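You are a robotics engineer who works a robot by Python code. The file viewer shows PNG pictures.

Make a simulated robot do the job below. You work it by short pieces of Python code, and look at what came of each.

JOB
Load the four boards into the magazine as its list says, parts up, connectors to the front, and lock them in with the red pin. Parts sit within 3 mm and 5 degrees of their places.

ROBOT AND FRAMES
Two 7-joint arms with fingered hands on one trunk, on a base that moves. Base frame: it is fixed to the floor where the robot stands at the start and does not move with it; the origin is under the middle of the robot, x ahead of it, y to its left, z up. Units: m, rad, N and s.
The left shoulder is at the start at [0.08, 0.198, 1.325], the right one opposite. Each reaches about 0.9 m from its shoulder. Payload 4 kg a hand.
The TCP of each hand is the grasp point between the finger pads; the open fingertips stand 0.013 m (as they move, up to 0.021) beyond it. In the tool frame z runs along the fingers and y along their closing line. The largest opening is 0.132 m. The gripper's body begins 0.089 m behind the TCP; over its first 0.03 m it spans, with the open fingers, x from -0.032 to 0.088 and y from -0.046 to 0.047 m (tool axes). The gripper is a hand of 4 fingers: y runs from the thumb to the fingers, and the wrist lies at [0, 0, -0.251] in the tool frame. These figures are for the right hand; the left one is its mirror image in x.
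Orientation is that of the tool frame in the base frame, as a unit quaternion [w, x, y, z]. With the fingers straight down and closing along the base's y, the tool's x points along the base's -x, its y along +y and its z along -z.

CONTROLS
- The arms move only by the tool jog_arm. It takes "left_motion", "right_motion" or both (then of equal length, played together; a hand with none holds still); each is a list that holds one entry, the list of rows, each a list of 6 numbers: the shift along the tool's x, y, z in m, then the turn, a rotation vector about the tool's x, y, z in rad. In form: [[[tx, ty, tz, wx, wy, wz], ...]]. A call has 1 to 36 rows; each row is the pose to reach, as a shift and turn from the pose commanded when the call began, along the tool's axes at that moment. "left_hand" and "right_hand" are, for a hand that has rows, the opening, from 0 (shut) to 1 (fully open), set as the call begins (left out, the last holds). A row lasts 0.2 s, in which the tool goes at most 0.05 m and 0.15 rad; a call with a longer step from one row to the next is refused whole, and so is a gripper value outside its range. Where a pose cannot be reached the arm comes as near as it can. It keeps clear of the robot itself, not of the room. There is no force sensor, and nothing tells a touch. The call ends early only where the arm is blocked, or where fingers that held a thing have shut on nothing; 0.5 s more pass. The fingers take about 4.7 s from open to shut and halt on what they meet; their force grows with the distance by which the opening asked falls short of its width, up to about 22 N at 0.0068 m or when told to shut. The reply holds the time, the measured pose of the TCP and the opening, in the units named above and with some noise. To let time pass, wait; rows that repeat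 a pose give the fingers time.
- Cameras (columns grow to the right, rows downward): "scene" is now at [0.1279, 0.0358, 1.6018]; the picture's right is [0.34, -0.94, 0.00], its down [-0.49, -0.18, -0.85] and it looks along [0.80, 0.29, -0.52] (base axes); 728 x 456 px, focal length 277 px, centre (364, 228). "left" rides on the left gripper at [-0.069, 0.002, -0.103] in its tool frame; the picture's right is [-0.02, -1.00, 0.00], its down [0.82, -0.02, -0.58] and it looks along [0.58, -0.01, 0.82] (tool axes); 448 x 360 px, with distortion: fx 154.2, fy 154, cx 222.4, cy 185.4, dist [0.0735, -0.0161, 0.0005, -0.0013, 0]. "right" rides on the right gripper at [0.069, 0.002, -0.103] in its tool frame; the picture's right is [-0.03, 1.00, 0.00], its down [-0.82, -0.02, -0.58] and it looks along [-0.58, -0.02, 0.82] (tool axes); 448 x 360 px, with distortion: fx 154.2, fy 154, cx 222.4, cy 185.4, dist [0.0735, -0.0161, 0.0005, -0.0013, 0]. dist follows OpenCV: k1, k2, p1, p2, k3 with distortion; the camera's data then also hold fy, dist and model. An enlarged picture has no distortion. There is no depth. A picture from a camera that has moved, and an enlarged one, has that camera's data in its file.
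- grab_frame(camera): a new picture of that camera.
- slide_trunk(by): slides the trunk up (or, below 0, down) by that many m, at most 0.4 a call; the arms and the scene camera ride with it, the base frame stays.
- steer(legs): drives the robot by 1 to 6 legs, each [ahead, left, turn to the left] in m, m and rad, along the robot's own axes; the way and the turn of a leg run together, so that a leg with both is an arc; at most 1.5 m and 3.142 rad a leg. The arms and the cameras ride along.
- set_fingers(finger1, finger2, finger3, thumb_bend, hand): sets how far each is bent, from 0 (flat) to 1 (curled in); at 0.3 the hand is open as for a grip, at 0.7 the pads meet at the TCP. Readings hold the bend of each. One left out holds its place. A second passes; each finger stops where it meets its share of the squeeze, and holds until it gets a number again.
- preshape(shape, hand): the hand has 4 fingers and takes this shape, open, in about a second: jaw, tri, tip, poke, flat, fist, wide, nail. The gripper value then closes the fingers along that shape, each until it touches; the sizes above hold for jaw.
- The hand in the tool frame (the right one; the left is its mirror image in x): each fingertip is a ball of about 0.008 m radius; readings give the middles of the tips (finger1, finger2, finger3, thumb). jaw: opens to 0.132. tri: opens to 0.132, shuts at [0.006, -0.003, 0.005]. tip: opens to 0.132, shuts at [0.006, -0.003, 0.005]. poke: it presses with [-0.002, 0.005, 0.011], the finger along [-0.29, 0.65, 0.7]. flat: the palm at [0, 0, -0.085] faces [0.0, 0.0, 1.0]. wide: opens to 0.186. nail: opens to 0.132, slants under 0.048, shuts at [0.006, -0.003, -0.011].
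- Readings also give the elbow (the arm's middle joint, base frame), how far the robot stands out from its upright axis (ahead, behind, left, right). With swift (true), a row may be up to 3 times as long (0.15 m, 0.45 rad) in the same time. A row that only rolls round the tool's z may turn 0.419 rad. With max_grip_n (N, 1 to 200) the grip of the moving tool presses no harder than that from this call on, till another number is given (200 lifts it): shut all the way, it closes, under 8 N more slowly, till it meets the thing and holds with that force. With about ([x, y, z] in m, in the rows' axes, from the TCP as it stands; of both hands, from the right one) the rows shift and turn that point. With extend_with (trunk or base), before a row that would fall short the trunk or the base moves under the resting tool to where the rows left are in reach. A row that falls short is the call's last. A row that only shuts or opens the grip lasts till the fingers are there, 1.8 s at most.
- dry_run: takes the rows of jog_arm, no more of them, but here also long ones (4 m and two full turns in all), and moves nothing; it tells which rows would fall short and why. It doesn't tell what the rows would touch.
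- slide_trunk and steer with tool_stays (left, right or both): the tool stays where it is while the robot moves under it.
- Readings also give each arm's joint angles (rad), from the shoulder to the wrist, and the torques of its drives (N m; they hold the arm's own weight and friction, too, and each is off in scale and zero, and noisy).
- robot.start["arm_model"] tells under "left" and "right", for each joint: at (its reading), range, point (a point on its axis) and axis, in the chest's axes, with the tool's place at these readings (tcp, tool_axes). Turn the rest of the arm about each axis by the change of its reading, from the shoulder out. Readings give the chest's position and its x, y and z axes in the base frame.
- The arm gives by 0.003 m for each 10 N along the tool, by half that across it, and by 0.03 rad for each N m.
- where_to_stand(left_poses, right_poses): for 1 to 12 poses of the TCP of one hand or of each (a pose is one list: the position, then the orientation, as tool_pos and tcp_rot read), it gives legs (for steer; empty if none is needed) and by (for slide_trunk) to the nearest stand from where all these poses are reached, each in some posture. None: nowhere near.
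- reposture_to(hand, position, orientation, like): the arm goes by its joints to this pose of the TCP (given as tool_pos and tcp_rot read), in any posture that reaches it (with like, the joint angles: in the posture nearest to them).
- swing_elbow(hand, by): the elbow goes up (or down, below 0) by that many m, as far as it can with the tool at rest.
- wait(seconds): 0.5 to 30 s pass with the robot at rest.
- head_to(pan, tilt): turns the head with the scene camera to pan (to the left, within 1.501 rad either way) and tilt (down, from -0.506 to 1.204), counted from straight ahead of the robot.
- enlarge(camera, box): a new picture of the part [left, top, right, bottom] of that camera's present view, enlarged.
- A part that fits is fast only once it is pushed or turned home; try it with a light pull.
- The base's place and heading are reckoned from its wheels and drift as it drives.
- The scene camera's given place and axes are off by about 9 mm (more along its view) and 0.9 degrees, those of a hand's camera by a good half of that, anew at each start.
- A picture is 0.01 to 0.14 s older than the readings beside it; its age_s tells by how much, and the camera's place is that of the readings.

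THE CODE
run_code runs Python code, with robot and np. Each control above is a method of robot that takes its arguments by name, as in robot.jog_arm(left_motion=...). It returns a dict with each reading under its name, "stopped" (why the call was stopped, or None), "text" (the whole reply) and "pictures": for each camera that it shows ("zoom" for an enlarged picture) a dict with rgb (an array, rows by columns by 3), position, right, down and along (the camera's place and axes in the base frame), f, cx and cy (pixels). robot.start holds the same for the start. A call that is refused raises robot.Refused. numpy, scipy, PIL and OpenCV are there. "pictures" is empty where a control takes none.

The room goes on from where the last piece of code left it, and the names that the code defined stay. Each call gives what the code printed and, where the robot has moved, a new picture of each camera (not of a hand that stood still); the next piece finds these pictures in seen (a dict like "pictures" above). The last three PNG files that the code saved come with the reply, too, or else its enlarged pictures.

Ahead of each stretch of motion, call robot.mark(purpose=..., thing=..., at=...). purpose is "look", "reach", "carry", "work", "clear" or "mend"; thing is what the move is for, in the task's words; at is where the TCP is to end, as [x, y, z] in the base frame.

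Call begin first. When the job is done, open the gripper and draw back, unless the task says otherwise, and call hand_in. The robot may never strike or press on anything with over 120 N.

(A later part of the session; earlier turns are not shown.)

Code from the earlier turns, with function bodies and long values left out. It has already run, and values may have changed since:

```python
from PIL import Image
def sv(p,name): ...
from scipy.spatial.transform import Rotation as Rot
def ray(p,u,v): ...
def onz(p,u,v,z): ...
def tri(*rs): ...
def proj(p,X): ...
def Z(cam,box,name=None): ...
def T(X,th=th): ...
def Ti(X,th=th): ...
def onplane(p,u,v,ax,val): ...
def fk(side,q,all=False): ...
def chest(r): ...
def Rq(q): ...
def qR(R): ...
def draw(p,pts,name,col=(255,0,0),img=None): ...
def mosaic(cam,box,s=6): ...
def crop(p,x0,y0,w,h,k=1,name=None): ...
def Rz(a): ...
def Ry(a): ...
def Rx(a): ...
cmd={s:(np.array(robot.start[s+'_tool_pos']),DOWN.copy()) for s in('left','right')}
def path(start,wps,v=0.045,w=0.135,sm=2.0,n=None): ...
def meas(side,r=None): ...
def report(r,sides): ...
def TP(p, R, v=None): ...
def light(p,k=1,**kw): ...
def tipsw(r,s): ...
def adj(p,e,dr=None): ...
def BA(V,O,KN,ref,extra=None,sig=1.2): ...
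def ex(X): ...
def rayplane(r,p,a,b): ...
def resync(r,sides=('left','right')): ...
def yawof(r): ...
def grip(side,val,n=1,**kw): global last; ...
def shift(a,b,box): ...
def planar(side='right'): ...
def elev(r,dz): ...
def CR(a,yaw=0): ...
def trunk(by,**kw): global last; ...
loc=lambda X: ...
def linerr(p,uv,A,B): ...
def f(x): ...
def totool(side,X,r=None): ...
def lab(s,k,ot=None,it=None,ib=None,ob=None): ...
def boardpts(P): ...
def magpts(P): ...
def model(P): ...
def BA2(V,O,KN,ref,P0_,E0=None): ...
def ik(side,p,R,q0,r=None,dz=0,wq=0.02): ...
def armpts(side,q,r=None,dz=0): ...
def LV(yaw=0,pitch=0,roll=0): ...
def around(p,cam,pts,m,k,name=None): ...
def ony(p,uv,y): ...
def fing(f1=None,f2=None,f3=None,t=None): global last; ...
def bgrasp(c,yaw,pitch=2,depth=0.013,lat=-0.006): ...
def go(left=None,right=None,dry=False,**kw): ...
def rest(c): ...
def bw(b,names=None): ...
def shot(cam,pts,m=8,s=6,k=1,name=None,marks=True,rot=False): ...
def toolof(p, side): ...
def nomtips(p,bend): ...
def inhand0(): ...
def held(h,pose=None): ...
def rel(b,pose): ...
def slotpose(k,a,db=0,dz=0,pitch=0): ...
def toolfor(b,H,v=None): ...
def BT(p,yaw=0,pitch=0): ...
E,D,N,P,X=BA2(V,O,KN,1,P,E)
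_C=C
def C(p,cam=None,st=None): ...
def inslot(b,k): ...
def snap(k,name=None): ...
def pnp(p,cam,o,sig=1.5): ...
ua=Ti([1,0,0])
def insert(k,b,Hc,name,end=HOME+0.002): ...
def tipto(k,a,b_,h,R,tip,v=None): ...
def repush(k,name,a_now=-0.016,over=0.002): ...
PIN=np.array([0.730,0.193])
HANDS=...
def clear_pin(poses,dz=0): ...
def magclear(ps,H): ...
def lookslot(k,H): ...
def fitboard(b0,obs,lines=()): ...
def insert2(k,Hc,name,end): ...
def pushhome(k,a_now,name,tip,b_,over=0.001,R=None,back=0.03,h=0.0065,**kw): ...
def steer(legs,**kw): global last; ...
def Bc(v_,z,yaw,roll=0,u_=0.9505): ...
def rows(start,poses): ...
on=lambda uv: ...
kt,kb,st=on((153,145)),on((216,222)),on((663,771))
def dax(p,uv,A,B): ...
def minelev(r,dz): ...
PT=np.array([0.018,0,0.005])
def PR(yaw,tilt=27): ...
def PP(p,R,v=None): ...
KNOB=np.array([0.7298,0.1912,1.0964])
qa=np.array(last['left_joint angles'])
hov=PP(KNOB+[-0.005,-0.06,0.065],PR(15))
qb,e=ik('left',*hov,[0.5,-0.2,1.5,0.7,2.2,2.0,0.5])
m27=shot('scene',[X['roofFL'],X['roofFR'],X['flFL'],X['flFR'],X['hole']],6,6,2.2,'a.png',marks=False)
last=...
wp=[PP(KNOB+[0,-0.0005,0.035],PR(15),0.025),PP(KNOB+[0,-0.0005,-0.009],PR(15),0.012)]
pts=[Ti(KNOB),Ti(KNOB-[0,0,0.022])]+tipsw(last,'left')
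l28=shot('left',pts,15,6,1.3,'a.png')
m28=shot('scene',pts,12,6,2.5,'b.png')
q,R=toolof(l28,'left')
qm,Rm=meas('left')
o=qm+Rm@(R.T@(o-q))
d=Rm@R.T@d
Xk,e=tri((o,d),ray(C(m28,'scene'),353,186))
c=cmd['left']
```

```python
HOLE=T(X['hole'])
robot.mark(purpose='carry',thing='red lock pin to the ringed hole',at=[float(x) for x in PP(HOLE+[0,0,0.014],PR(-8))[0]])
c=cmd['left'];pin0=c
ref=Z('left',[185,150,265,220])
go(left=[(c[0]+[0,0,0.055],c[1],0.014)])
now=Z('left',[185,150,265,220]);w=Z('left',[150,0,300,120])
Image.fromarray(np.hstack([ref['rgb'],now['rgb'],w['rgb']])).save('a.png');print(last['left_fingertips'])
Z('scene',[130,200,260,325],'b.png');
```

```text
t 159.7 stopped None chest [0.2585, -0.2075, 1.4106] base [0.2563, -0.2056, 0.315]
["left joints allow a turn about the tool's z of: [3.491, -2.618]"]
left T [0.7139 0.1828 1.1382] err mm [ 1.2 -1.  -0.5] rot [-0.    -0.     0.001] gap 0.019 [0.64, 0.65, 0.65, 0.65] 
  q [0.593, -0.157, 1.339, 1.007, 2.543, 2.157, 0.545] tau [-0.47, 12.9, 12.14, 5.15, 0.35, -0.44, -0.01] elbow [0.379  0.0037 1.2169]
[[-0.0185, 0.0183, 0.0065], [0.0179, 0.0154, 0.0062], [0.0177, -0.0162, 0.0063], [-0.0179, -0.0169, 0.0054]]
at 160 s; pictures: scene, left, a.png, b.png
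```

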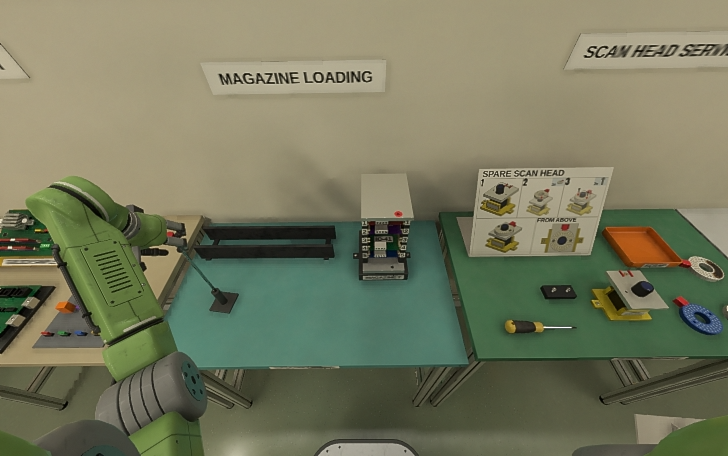

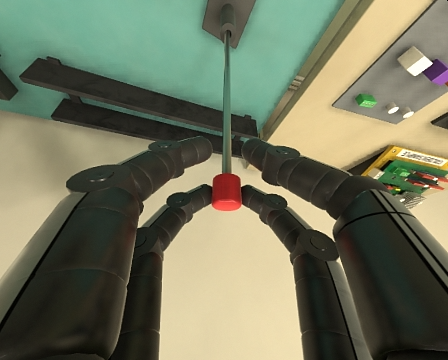

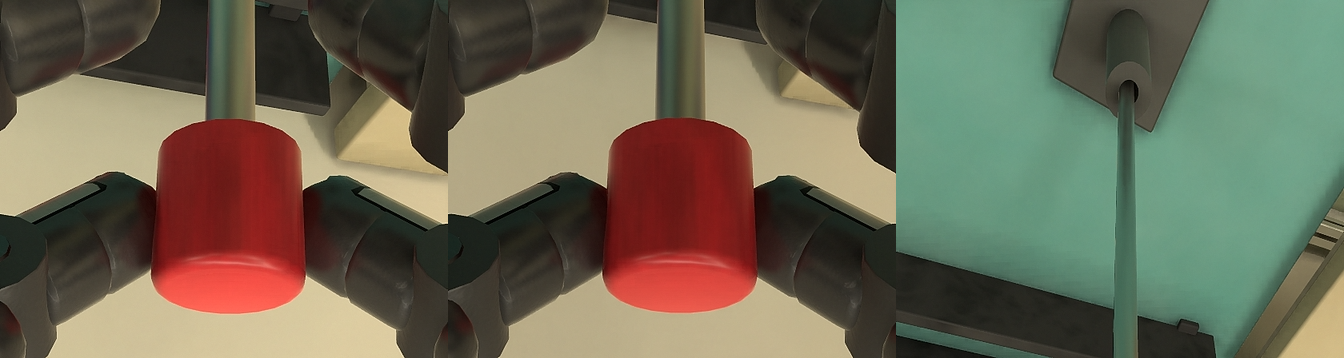

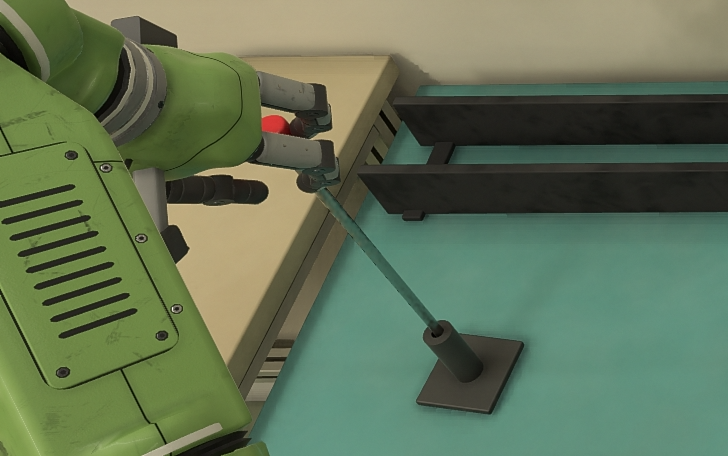

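```python
c=cmd['left']
wp=[(c[0]+[0,0,0.06],c[1],0.022),PP([0.82,0.04,1.33],PR(6)),PP([0.86,-0.17,1.425],PR(-4)),PP([HOLE[0],HOLE[1],1.416],PR(-8))]
r=go(left=wp,dry=True,v=0.038,sm=3.5)
if r['text'].startswith('every row'):
    go(left=wp,v=0.038,sm=3.5);print(last['left_fingertips'])
    kp=cmd['left'][0]+cmd['left'][1]@PT
    l30=shot('left',[X['hole'],kp,X['roofFL'],X['roofFR'],X['roofBL'],X['roofBR']],14,6,1,'a.png');m30=shot('scene',[X['hole'],X['hole']+[0,0,0.1],X['roofFL'],X['roofFR']],10,6,2,'b.png')
```

```text
24 every row is in reach
left fingertips at the last pose, as now bent (base frame): [[0.877, -0.117, 1.399], [0.908, -0.109, 1.415], [0.903, -0.078, 1.415], [0.871, -0.083, 1.4]]
t 165.5 stopped None chest [0.2606, -0.2093, 1.4186] base [0.2563, -0.2056, 0.315]
["left joints allow a turn about the tool's z of: [4.014, -2.443]"]
left T [ 0.816  -0.3642  1.4133] err mm [ 0.9 -1.5  1. ] rot [ 0.001 -0.001  0.003] gap 0.019 [0.64, 0.65, 0.65, 0.65] 
  q [-0.553, 1.038, 0.983, 0.374, 1.927, 2.541, 0.85] tau [-0.82, 20.51, 10.16, 4.54, -0.22, -0.47, -0.01] elbow [ 0.5012 -0.2212  1.4397]
[[-0.0185, 0.0183, 0.0065], [0.0177, 0.0157, 0.005], [0.0177, -0.0162, 0.0063], [-0.0179, -0.0169, 0.0054]]
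at 166 s; pictures: scene, left, a.png, b.png
```

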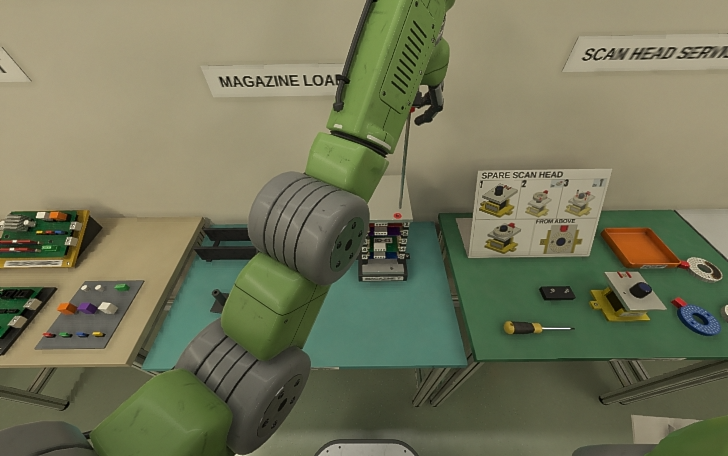

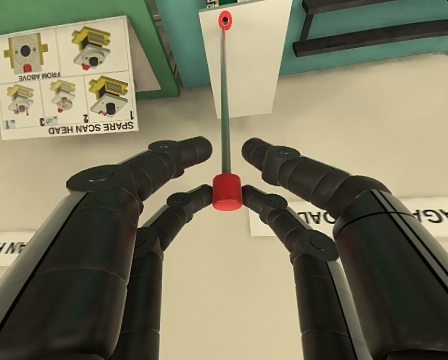

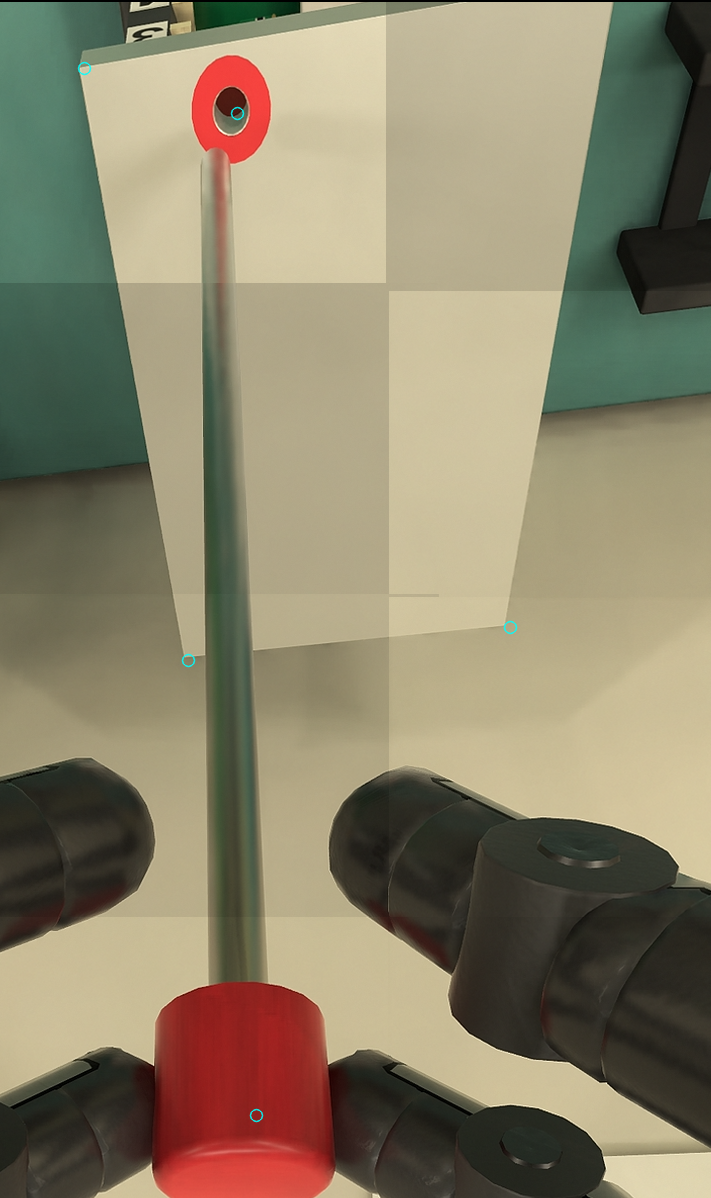

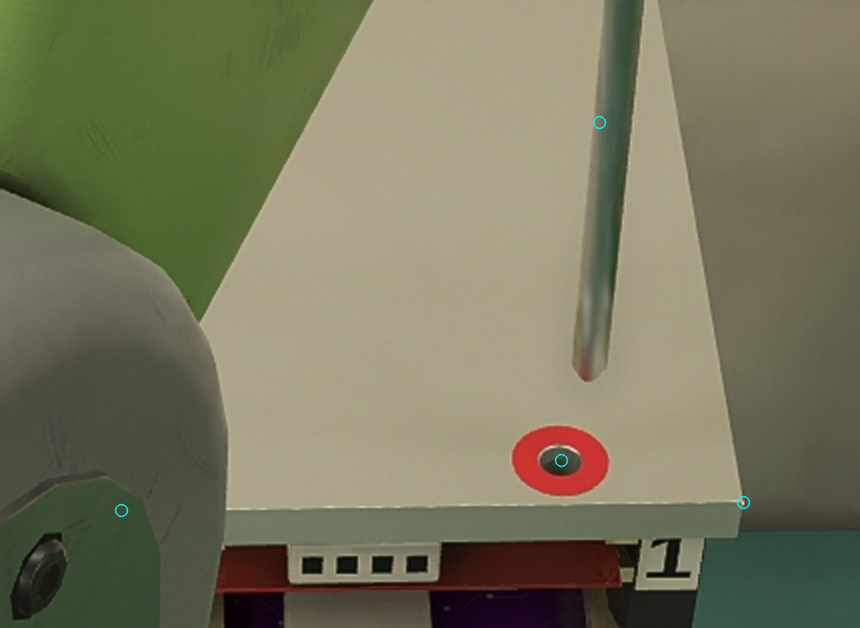

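```python
pnp(l30,'left',dict(hole=(231,110),roofFR=(80,66),roofBR=(184,657),roofBL=(505,625)),0.8)
pnp(m30,'scene',dict(hole=(560,460),roofFR=(742,502),roofuR=(738,536),R1ib=(634,591),R1ob=(698,590)),1.0)
tip,e=tri(ray(C(l30,'left'),215.5,168),ray(C(m30,'scene'),590,360));print('tip-hole mm',(T(tip)-HOLE)*1e3,e)
up=rayplane(ray(C(m30,'scene'),624,5),C(l30,'left'),(215.5,168),(238,975));print('upper (plane) ',(T(up)-HOLE)*1e3)
o,d=ray(C(l30,'left'),243,1113);q,R=toolof(l30,'left');dist=np.linalg.norm(q+R@[0.017,0,0.004]-_C(l30,'left')['position']);kn=o+d*dist
print('knob-hole mm',(T(kn)-HOLE)*1e3,'len',np.linalg.norm(kn-tip))
m31=shot('scene',[kn,kn-[0,0,0.06]],8,6,3,'a.png')
```

```text
pnp [ 1.1  1.4 -0.9 -0.2  1.7 -0.2] rms 0.63
pnp [ 0.4  0.8  0.9  1.3 -0.3  0.4] rms 1.2
tip-hole mm [ 1.3955 -4.3919 30.4684] [0.00015283036190469253, 0.00015283036190466602]
upper (plane)  [  5.4376  -3.4237 125.5097]
knob-hole mm [ -0.6197  -0.207  304.7358] len 0.2743067332981113
at 166 s; pictures: a.png
```

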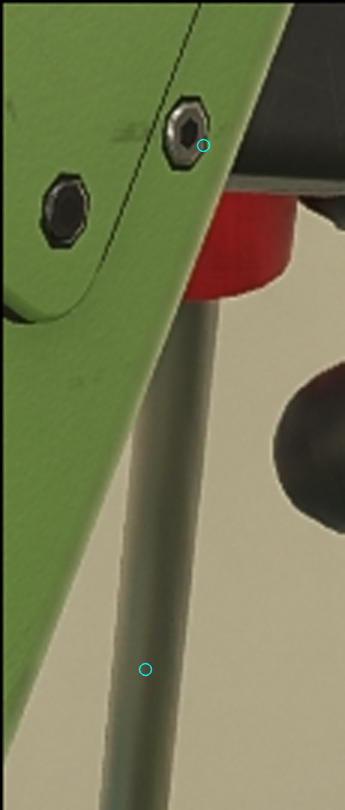

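```python
def straighten(kn,tip,target_kn,gain=1.0):
    a=(tip-kn)/np.linalg.norm(tip-kn);w=np.cross(a,[0,0,-1.]);dR=Rot.from_rotvec(w*gain).as_matrix();c=cmd['left']
    return (target_kn+dR@(c[0]-kn),dR@c[1])
kn=kn+Ti([0,-0.0006,0])
w_=straighten(kn,tip,X['hole']+[0,0,0.2743+0.011])
go(left=[w_],v=0.008,w=0.01,sm=2.5)
def holeviews(pt,ml=10):
    l=shot('left',[pt,pt+[0,0,0.03]],ml,6,3);m=shot('scene',[pt,pt+[0,0,0.03]],10,6,3)
    h=max(l['rgb'].shape[0],m['rgb'].shape[0]);sv(l,'a.png');sv(m,'b.png');return l,m
l32,m32=holeviews(X['hole'],14)
```

```text
t 167.0 stopped None chest [0.2606, -0.2092, 1.4186] base [0.2563, -0.2056, 0.315]
["left joints allow a turn about the tool's z of: [4.014, -2.443]"]
left T [ 0.8163 -0.3612  1.3926] err mm [ 0.6  0.6 -0.4] rot [-0.    -0.005  0.003] gap 0.019 [0.64, 0.65, 0.65, 0.65] 
  q [-0.553, 0.969, 1.002, 0.41, 1.929, 2.531, 0.853] tau [-1.01, 20.08, 10.83, 4.97, -0.25, -0.54, 0.05] elbow [ 0.5002 -0.2231  1.4224]
at 167 s; pictures: scene, left, a.png, b.png
```

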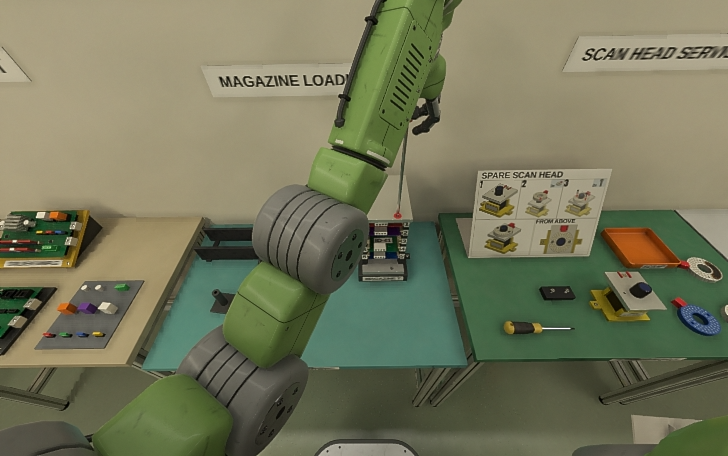

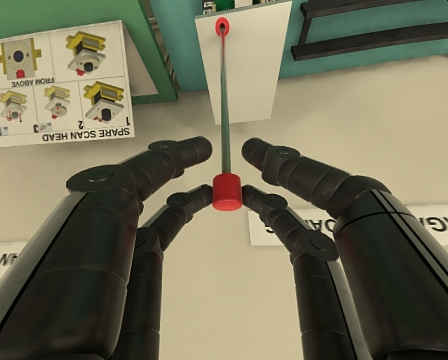

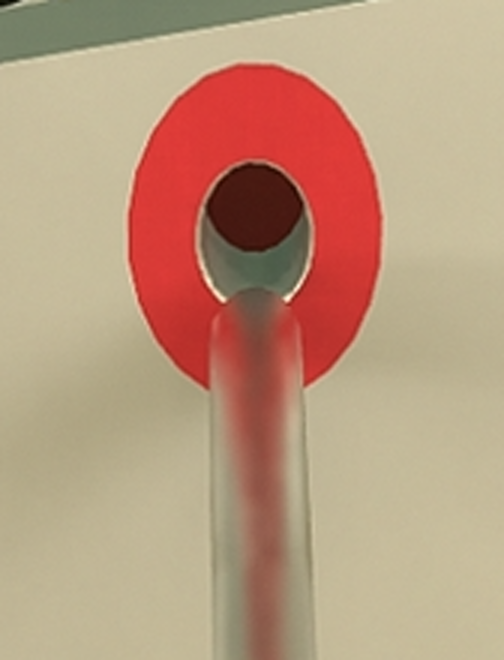

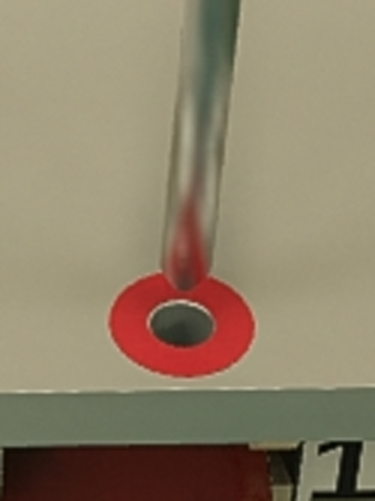

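```python
def reltip(l,m,name,hl,hm,tl_,tm):
    pnp(l,'left',{name:hl},0.3);pnp(m,'scene',{name:hm},0.3)
    t,e=tri(ray(C(l,'left'),*tl_),ray(C(m,'scene'),*tm));print('tip-hole mm',(T(t)-T(X[name]))*1e3,np.round(e,4));return t
tip=reltip(l32,m32,'hole',(255,236),(182,324),(256,345),(187,262))
```

```text
pnp [-0.   0.7  0.6 -0.6 -0.  -0. ] rms 0.01
pnp [ 0.1 -0.1 -0.   0.1  0.1 -0. ] rms 0.0
tip-hole mm [ 4.0397 -0.3644  9.2806] [0. 0.]
at 167 s; pictures: none, as the robot has not moved
```

```python
kn=X['hole']+Ti([0.0003,0,0.2743+0.0095])
w_=straighten(kn,tip,X['hole']+[0,0,0.2743+0.008],0.95)
go(left=[w_],v=0.008,w=0.008,sm=2)
l33,m33=holeviews(X['hole'],14)
```

```text
t 168.0 stopped None chest [0.2604, -0.2092, 1.4187] base [0.2563, -0.2056, 0.315]
["left joints allow a turn about the tool's z of: [4.014, -2.443]"]
left T [ 0.8141 -0.3623  1.3934] err mm [-1.3 -0.5  1.6] rot [0.005 0.004 0.004] gap 0.019 [0.64, 0.65, 0.65, 0.65] 
  q [-0.552, 0.988, 0.997, 0.384, 1.923, 2.548, 0.843] tau [-0.55, 19.97, 10.29, 4.73, -0.25, -0.43, -0.01] elbow [ 0.4991 -0.2198  1.4276]
at 168 s; pictures: scene, a.png, b.png
```

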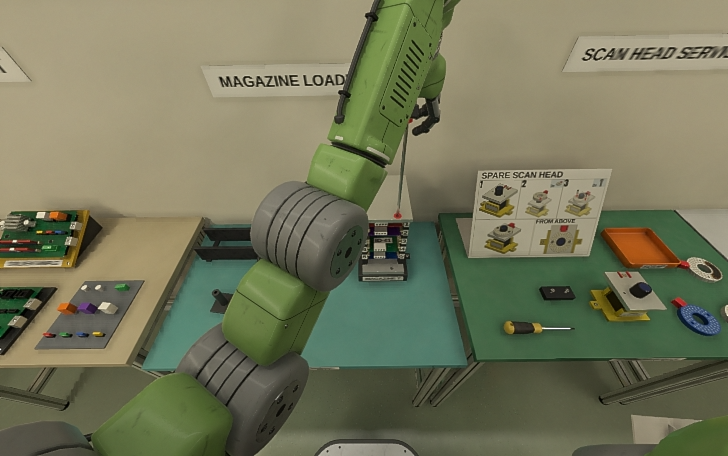

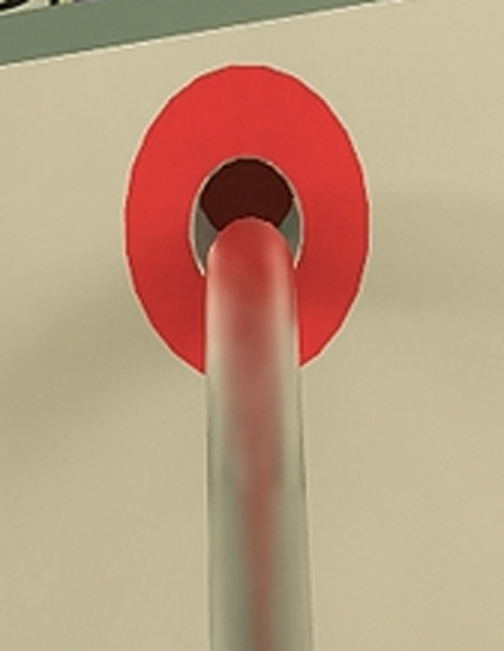

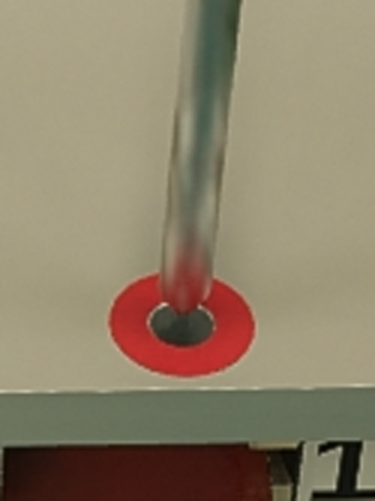

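```python
c=cmd['left'];pin_top=c
wp=[(c[0]-[0,0,0.022],c[1],0.005),(c[0]-[0,0,0.145],c[1],0.012)]
r=go(left=wp,dry=True)
if r['text'].startswith('every row'):
    robot.mark(purpose='carry',thing='red lock pin down through the ringed hole',at=[float(x) for x in c[0]-[0,0,0.269]])
    go(left=wp);print(last['left_fingertips'])
    t_=X['hole']-[0,0,0.137]
    l34=shot('left',[t_,X['hole'],X['hole']+[0,0,0.15],X['roofFR']],16,6,1,'a.png');m34=shot('scene',[t_,X['hole'],X['hole2']],14,6,2.2,'b.png')
```

```text
17 every row is in reach
left fingertips at the last pose, as now bent (base frame): [[0.876, -0.116, 1.233], [0.908, -0.109, 1.25], [0.903, -0.077, 1.249], [0.87, -0.082, 1.235]]
t 171.8 stopped None chest [0.2606, -0.2093, 1.4186] base [0.2563, -0.2056, 0.315]
["left joints allow a turn about the tool's z of: [4.189, -2.269]"]
left T [ 0.8147 -0.361   1.2465] err mm [-0.6  0.8 -0.3] rot [0.005 0.004 0.006] gap 0.019 [0.64, 0.65, 0.65, 0.65] 
  q [-0.548, 0.586, 0.93, 0.754, 2.075, 2.354, 1.005] tau [-0.86, 19.32, 12.57, 5.27, -0.32, -0.49, -0.02] elbow [ 0.486  -0.2128  1.3037]
[[-0.0185, 0.0183, 0.0065], [0.0177, 0.0157, 0.005], [0.0177, -0.0162, 0.0063], [-0.0179, -0.0169, 0.0054]]
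at 172 s; pictures: scene, left, a.png, b.png
```

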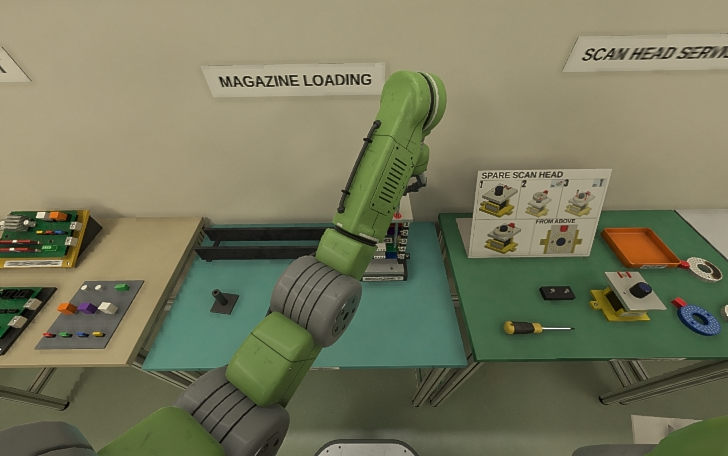

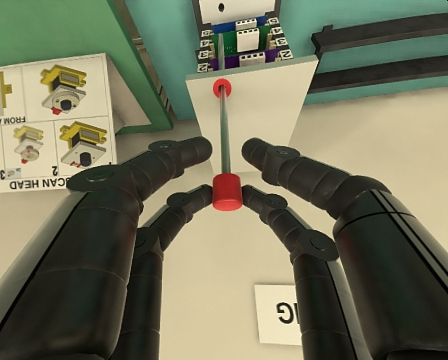

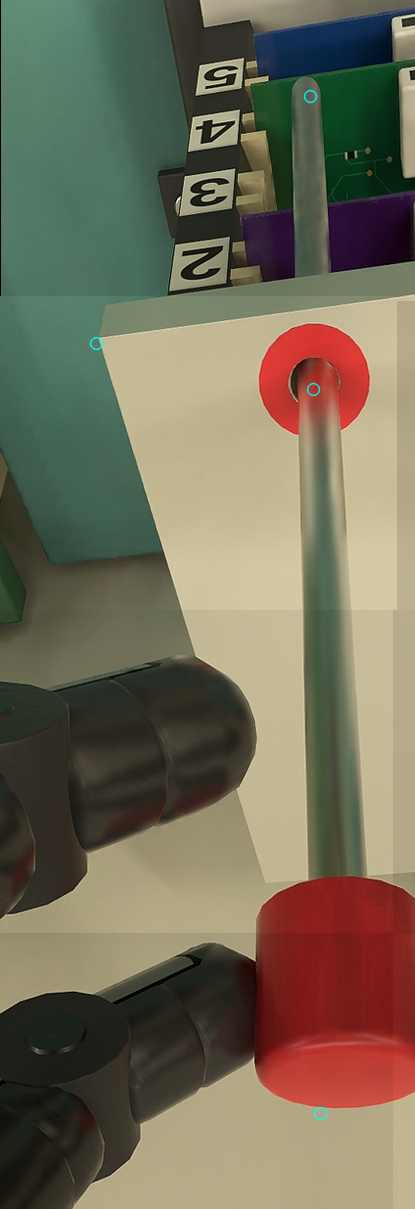

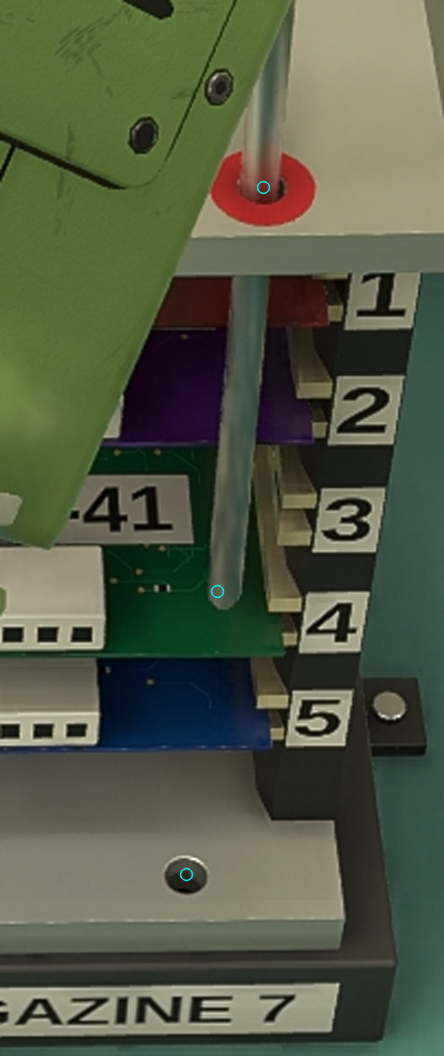

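```python
kn=X['hole']+Ti([0,0.0023,0.138]);tip=X['hole']+Ti([0.0004,-0.0016,-0.136])
w_=straighten(kn,tip,X['hole']+[0,0,0.138-0.113])
wp=[(w_[0]+[0,0,0.07],w_[1],0.011),(w_[0],w_[1],0.011)]
r=go(left=wp,dry=True)
if r['text'].startswith('every row'):
    go(left=wp);print(last['left_fingertips'])
    l35=shot('left',[X['hole2'],X['hole2']+[0,0,0.05]],14,6,3,'a.png',marks=False);l36=shot('left',[X['hole'],X['hole']+[0,0,0.035],X['hole']-[0,0,0.05]],22,6,1,'b.png');m35=shot('scene',[X['hole2'],X['hole2']+[0,0,0.05]],12,6,3,'c.png',marks=False)
```

```text
13 every row is in reach
left fingertips at the last pose, as now bent (base frame): [[0.877, -0.118, 1.12], [0.908, -0.111, 1.137], [0.903, -0.079, 1.136], [0.871, -0.084, 1.122]]
t 174.6 stopped None chest [0.2608, -0.209, 1.4186] base [0.2564, -0.2056, 0.315]
["left joints allow a turn about the tool's z of: [4.363, -1.92]"]
left T [ 0.8148 -0.3641  1.1338] err mm [-0.6 -0.   0. ] rot [-0.004  0.001  0.001] gap 0.019 [0.64, 0.65, 0.65, 0.65] 
  q [-0.559, 0.443, 0.744, 0.918, 2.232, 2.098, 1.203] tau [-1.31, 16.89, 11.99, 5.23, 0.23, -0.1, 0.01] elbow [ 0.4686 -0.2036  1.2346]
[[-0.0185, 0.0183, 0.0065], [0.0177, 0.0157, 0.005], [0.0177, -0.0162, 0.0063], [-0.0179, -0.0169, 0.0054]]
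at 175 s; pictures: scene, left, a.png, b.png, c.png
```

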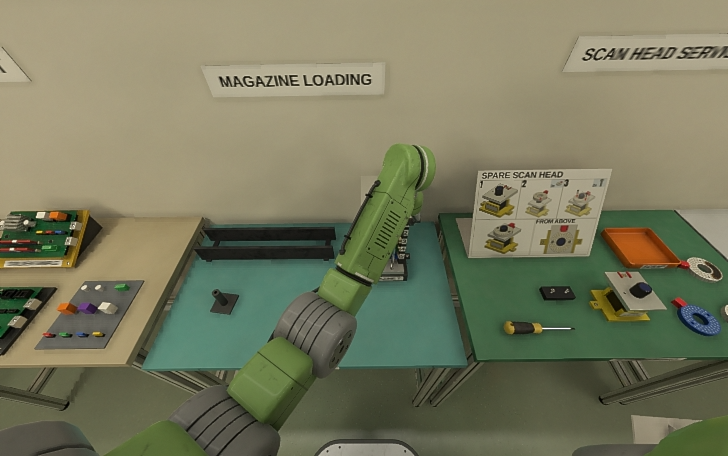

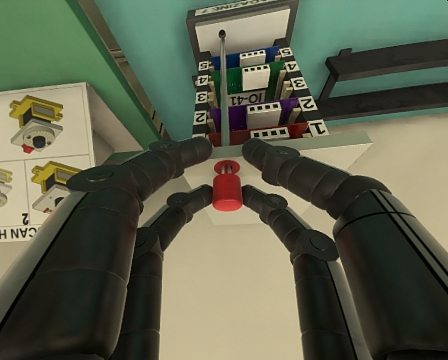

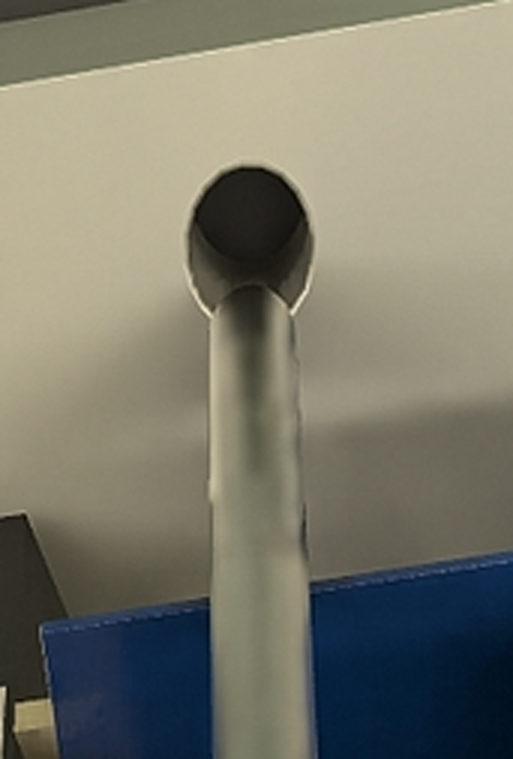

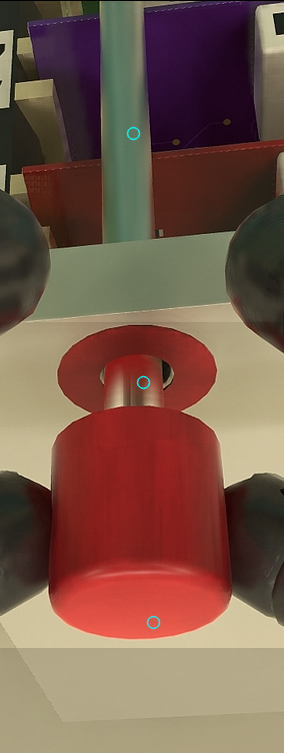

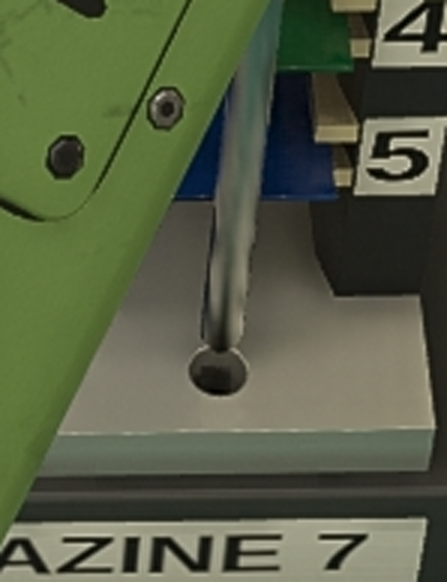

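```python
tip=reltip(l35,m35,'hole2',(250,248),(218,369),(254,342),(222,329))
kn=X['hole']+[0,0,0.025]
w_=straighten(kn,tip,kn-[0,0,0.001],0.9)
go(left=[w_],v=0.008,w=0.008,sm=2)
l37=shot('left',[X['hole2'],X['hole2']+[0,0,0.03]],14,6,3,'a.png',marks=False);m37=shot('scene',[X['hole2'],X['hole2']+[0,0,0.05]],12,6,3,'c.png',marks=False)
```

```text
pnp [ 0.3  0.2  0.2 -0.2  0.1  0.1] rms 0.0
pnp [ 0. -0. -0.  0.  0. -0.] rms 0.0
tip-hole mm [ 3.9034 -0.3553  7.8547] [0.0002 0.0002]
t 175.6 stopped None chest [0.261, -0.2091, 1.4186] base [0.2563, -0.2056, 0.315]
["left joints allow a turn about the tool's z of: [4.363, -1.92]"]
left T [ 0.8147 -0.3638  1.1334] err mm [-0.6  0.3  0.4] rot [-0.003  0.     0.003] gap 0.019 [0.64, 0.65, 0.65, 0.65] 
  q [-0.557, 0.45, 0.744, 0.909, 2.232, 2.107, 1.196] tau [-1.06, 17.14, 11.91, 4.84, 0.02, 0.01, -0.02] elbow [ 0.467  -0.2019  1.2377]
at 176 s; pictures: scene, a.png, c.png
```

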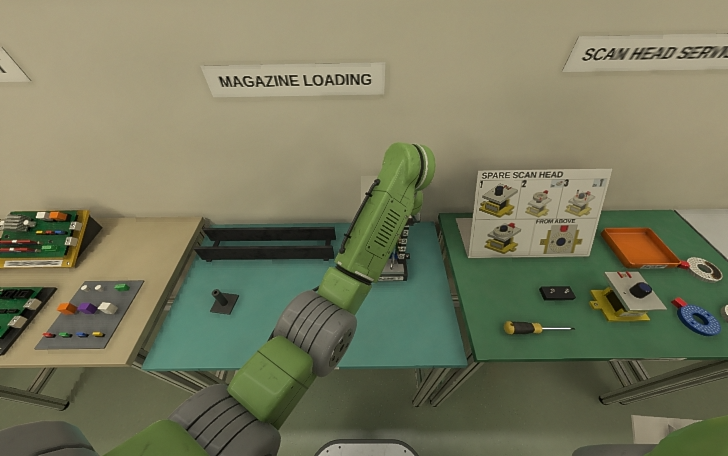

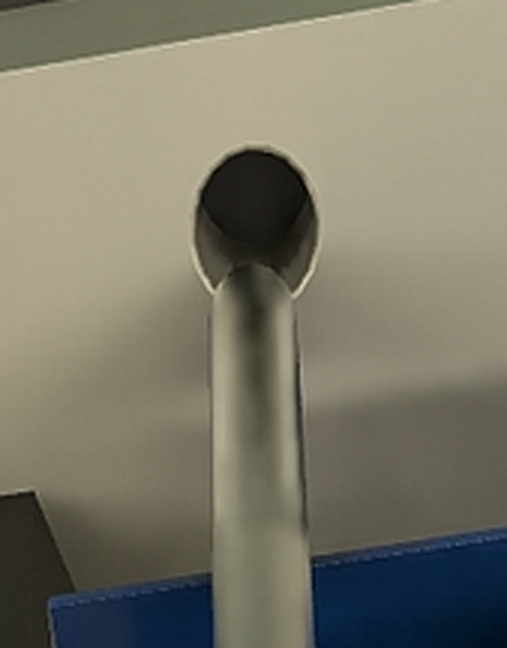

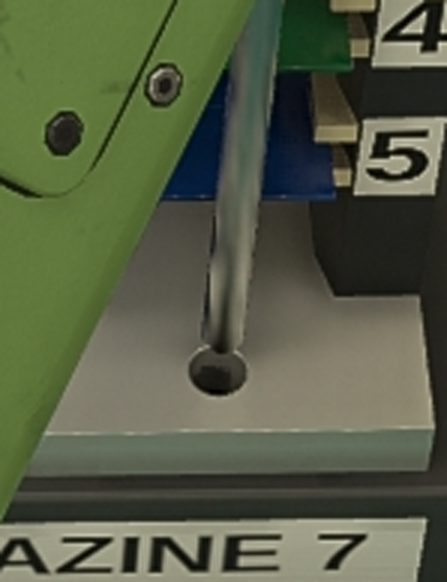

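```python
c=cmd['left'];go(left=[(c[0]+0.001*ua,c[1])],sm=1.5)
def both2():
    l=shot('left',[X['hole2'],X['hole2']+[0,0,0.03]],14,6,3);m=shot('scene',[X['hole2'],X['hole2']+[0,0,0.05]],12,6,3);k=Z('left',[200,145,260,215])
    f=lambda a:np.pad(a,((0,700-a.shape[0]),(0,0),(0,0)))
    Image.fromarray(np.hstack([f(l['rgb']),f(m['rgb']),f(k['rgb'])])).save('a.png');print(l['rgb'].shape);return l,m
l38,m38=both2()
```

```text
t 176.3 stopped None chest [0.2605, -0.2092, 1.4186] base [0.2563, -0.2056, 0.315]
["left joints allow a turn about the tool's z of: [4.363, -1.92]"]
left T [ 0.8151 -0.3632  1.1332] err mm [-1.2  0.9  0.2] rot [-0.001 -0.     0.004] gap 0.019 [0.64, 0.65, 0.65, 0.65] 
  q [-0.555, 0.452, 0.74, 0.908, 2.234, 2.105, 1.197] tau [-0.83, 18.91, 12.41, 5.27, -0.15, -0.5, 0.04] elbow [ 0.4699 -0.2061  1.2375]
(648, 507, 3)
at 176 s; pictures: scene, a.png
```

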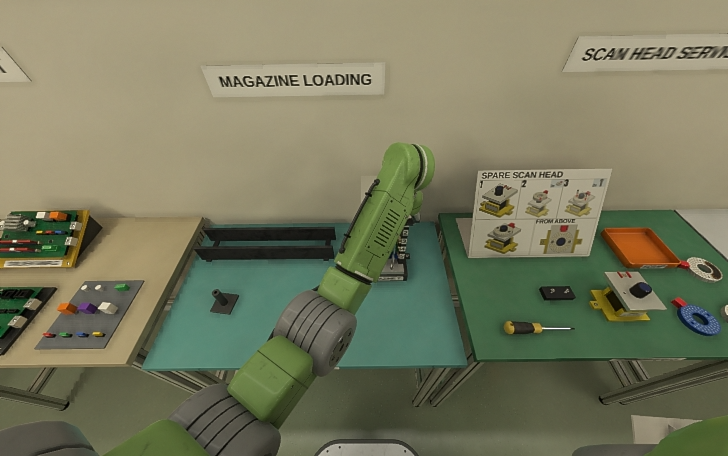

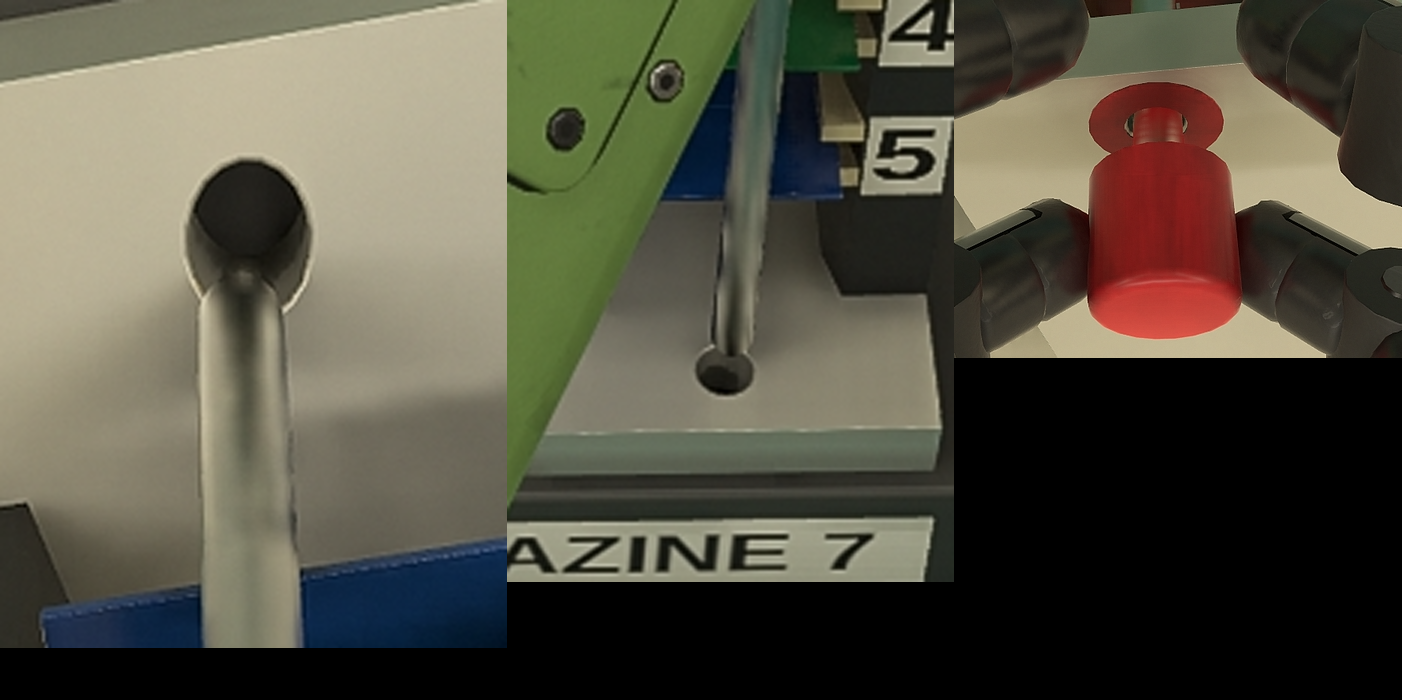

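```python
c=cmd['left'];go(left=[(c[0]+0.0008*ua,c[1])],sm=1.5)
l39,m39=both2()
```

```text
t 177.0 stopped None chest [0.2603, -0.2093, 1.4186] base [0.2563, -0.2056, 0.315]
["left joints allow a turn about the tool's z of: [4.363, -1.92]"]
left T [ 0.8159 -0.3648  1.1316] err mm [-1.2 -0.7 -1.4] rot [-0.001 -0.     0.004] gap 0.019 [0.64, 0.65, 0.65, 0.65] 
  q [-0.553, 0.457, 0.737, 0.906, 2.236, 2.101, 1.197] tau [-0.45, 18.11, 12.62, 5.58, -0.19, -0.6, -0.01] elbow [ 0.4699 -0.2061  1.2375]
(651, 507, 3)
at 177 s; pictures: scene, a.png
```

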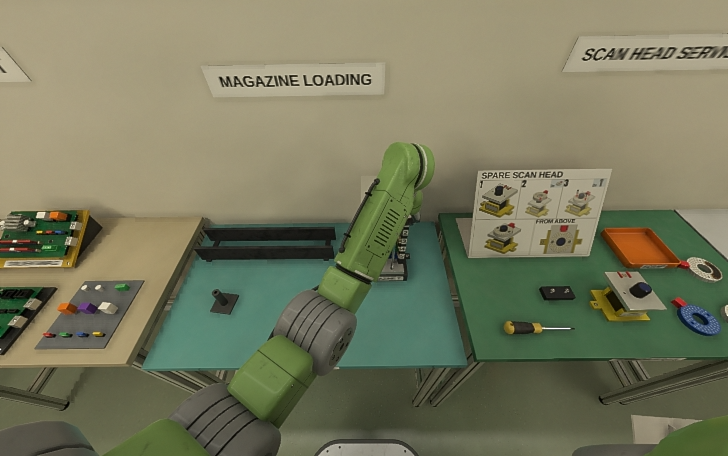

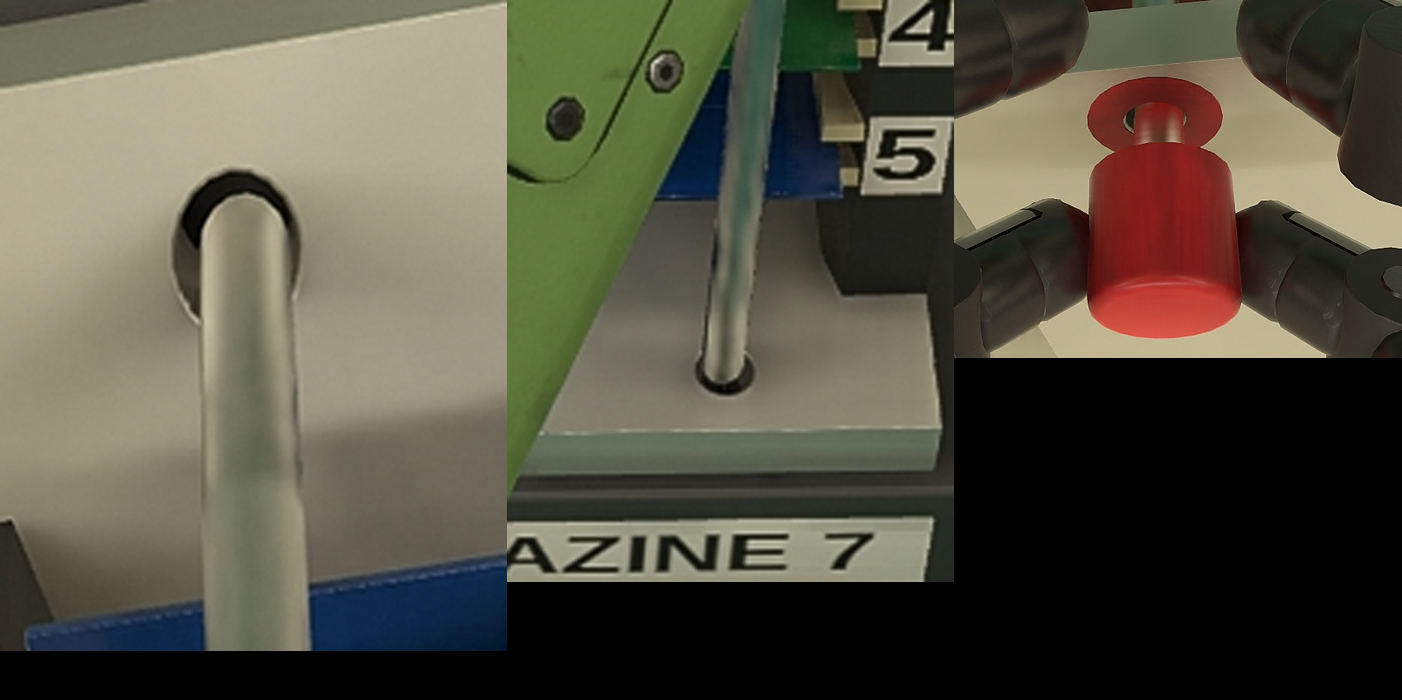

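```python
c=cmd['left']
robot.mark(purpose='work',thing='press the red lock pin home',at=[float(x) for x in c[0]-[0,0,0.0125]])
go(left=[(c[0]-0.0003*ua-[0,0,0.001],c[1],0.0006),(c[0]-0.0005*ua-[0,0,0.006],c[1],0.0025),(c[0]-0.0012*ua-[0,0,0.0125],c[1],0.0025)],sm=1.5)
print(last['left_fingertips'])
l40,m40=both2()
```

```text
t 179.1 stopped None chest [0.2607, -0.2091, 1.4186] base [0.2564, -0.2056, 0.315]
["left joints allow a turn about the tool's z of: [4.363, -1.92]"]
left T [ 0.815  -0.3645  1.1201] err mm [-0.9 -0.4 -0.4] rot [-0.001 -0.     0.004] gap 0.019 [0.64, 0.65, 0.65, 0.65] 
  q [-0.557, 0.443, 0.717, 0.918, 2.253, 2.072, 1.22] tau [-0.68, 17.27, 12.34, 5.55, 0.01, -0.21, 0.0] elbow [ 0.465  -0.2037  1.2319]
[[-0.0185, 0.0183, 0.0065], [0.0177, 0.0157, 0.005], [0.0177, -0.0162, 0.0063], [-0.0179, -0.0169, 0.0054]]
(654, 507, 3)
at 179 s; pictures: scene, left, a.png
```

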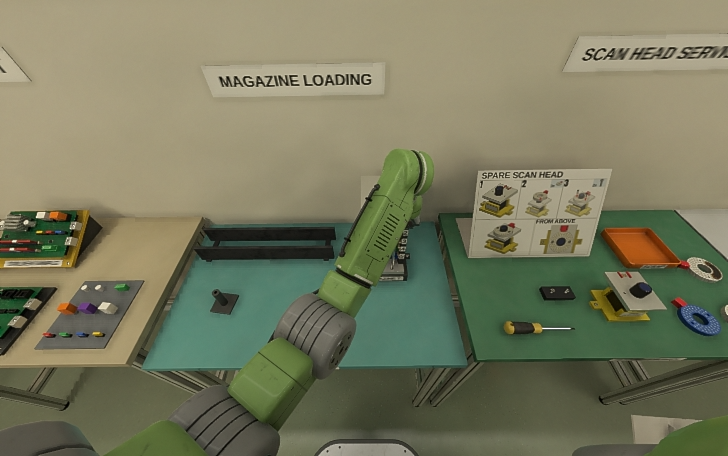

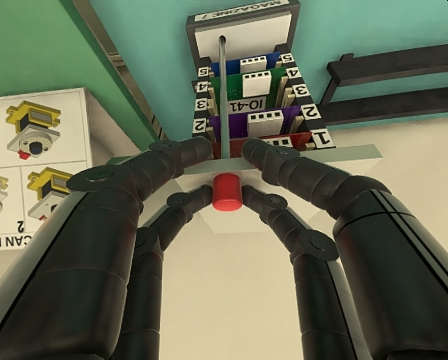

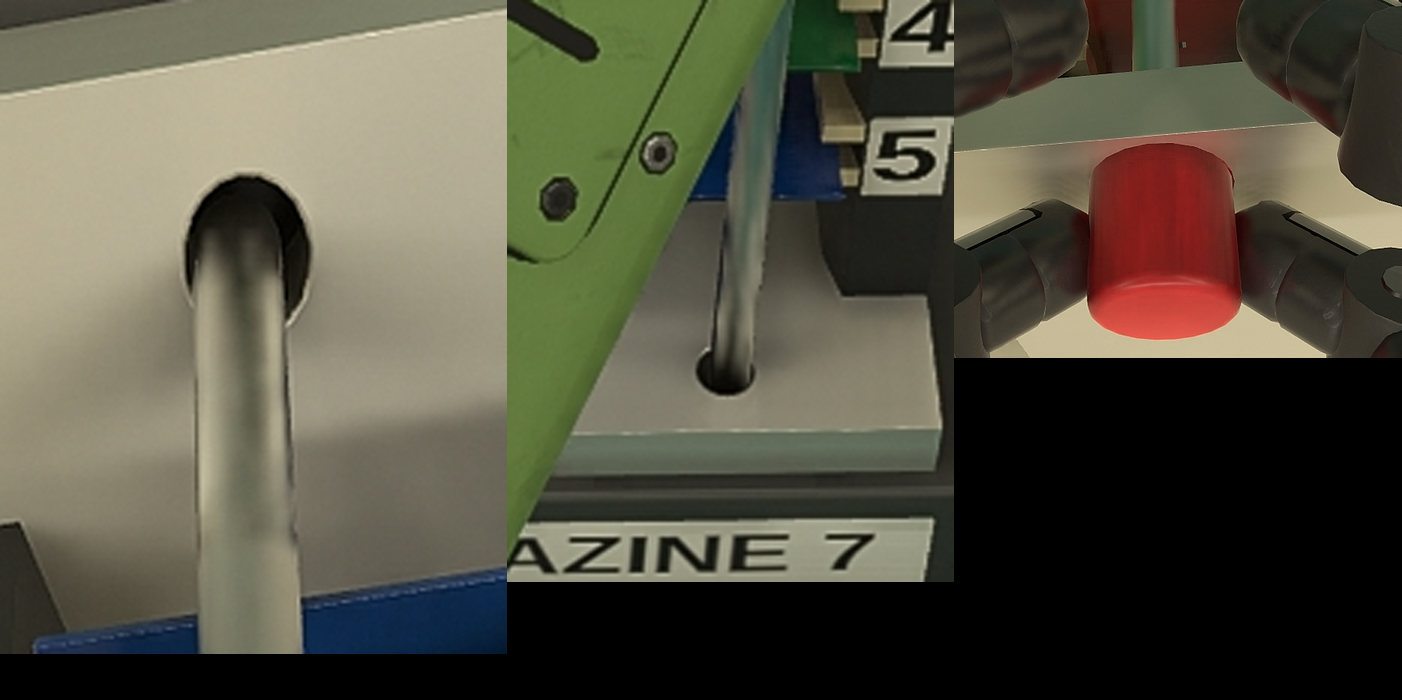

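```python
k0=Z('left',[200,145,260,215])
c=cmd['left'];go(left=[(c[0]-[0,0,0.0025],c[1],0.002)],sm=1)
print(last['left_fingertips'])
k1=Z('left',[200,145,260,215]);Image.fromarray(np.hstack([k0['rgb'],k1['rgb']])).resize((1792,716)).save('a.png')
```

```text
t 179.8 stopped None chest [0.2605, -0.2092, 1.4187] base [0.2564, -0.2056, 0.315]
["left joints allow a turn about the tool's z of: [4.363, -1.745]"]
left T [ 0.815  -0.3645  1.1196] err mm [-0.9 -0.4  1.6] rot [-0.002 -0.004  0.003] gap 0.019 [0.64, 0.65, 0.65, 0.65] 
  q [-0.557, 0.442, 0.716, 0.922, 2.255, 2.066, 1.223] tau [-1.06, 14.67, 9.87, 4.19, 0.17, 0.09, 0.05] elbow [ 0.4674 -0.2019  1.2327]
[[-0.0185, 0.0183, 0.0065], [0.0177, 0.0157, 0.005], [0.0177, -0.0162, 0.0063], [-0.0179, -0.0169, 0.0054]]
at 180 s; pictures: scene, a.png
```

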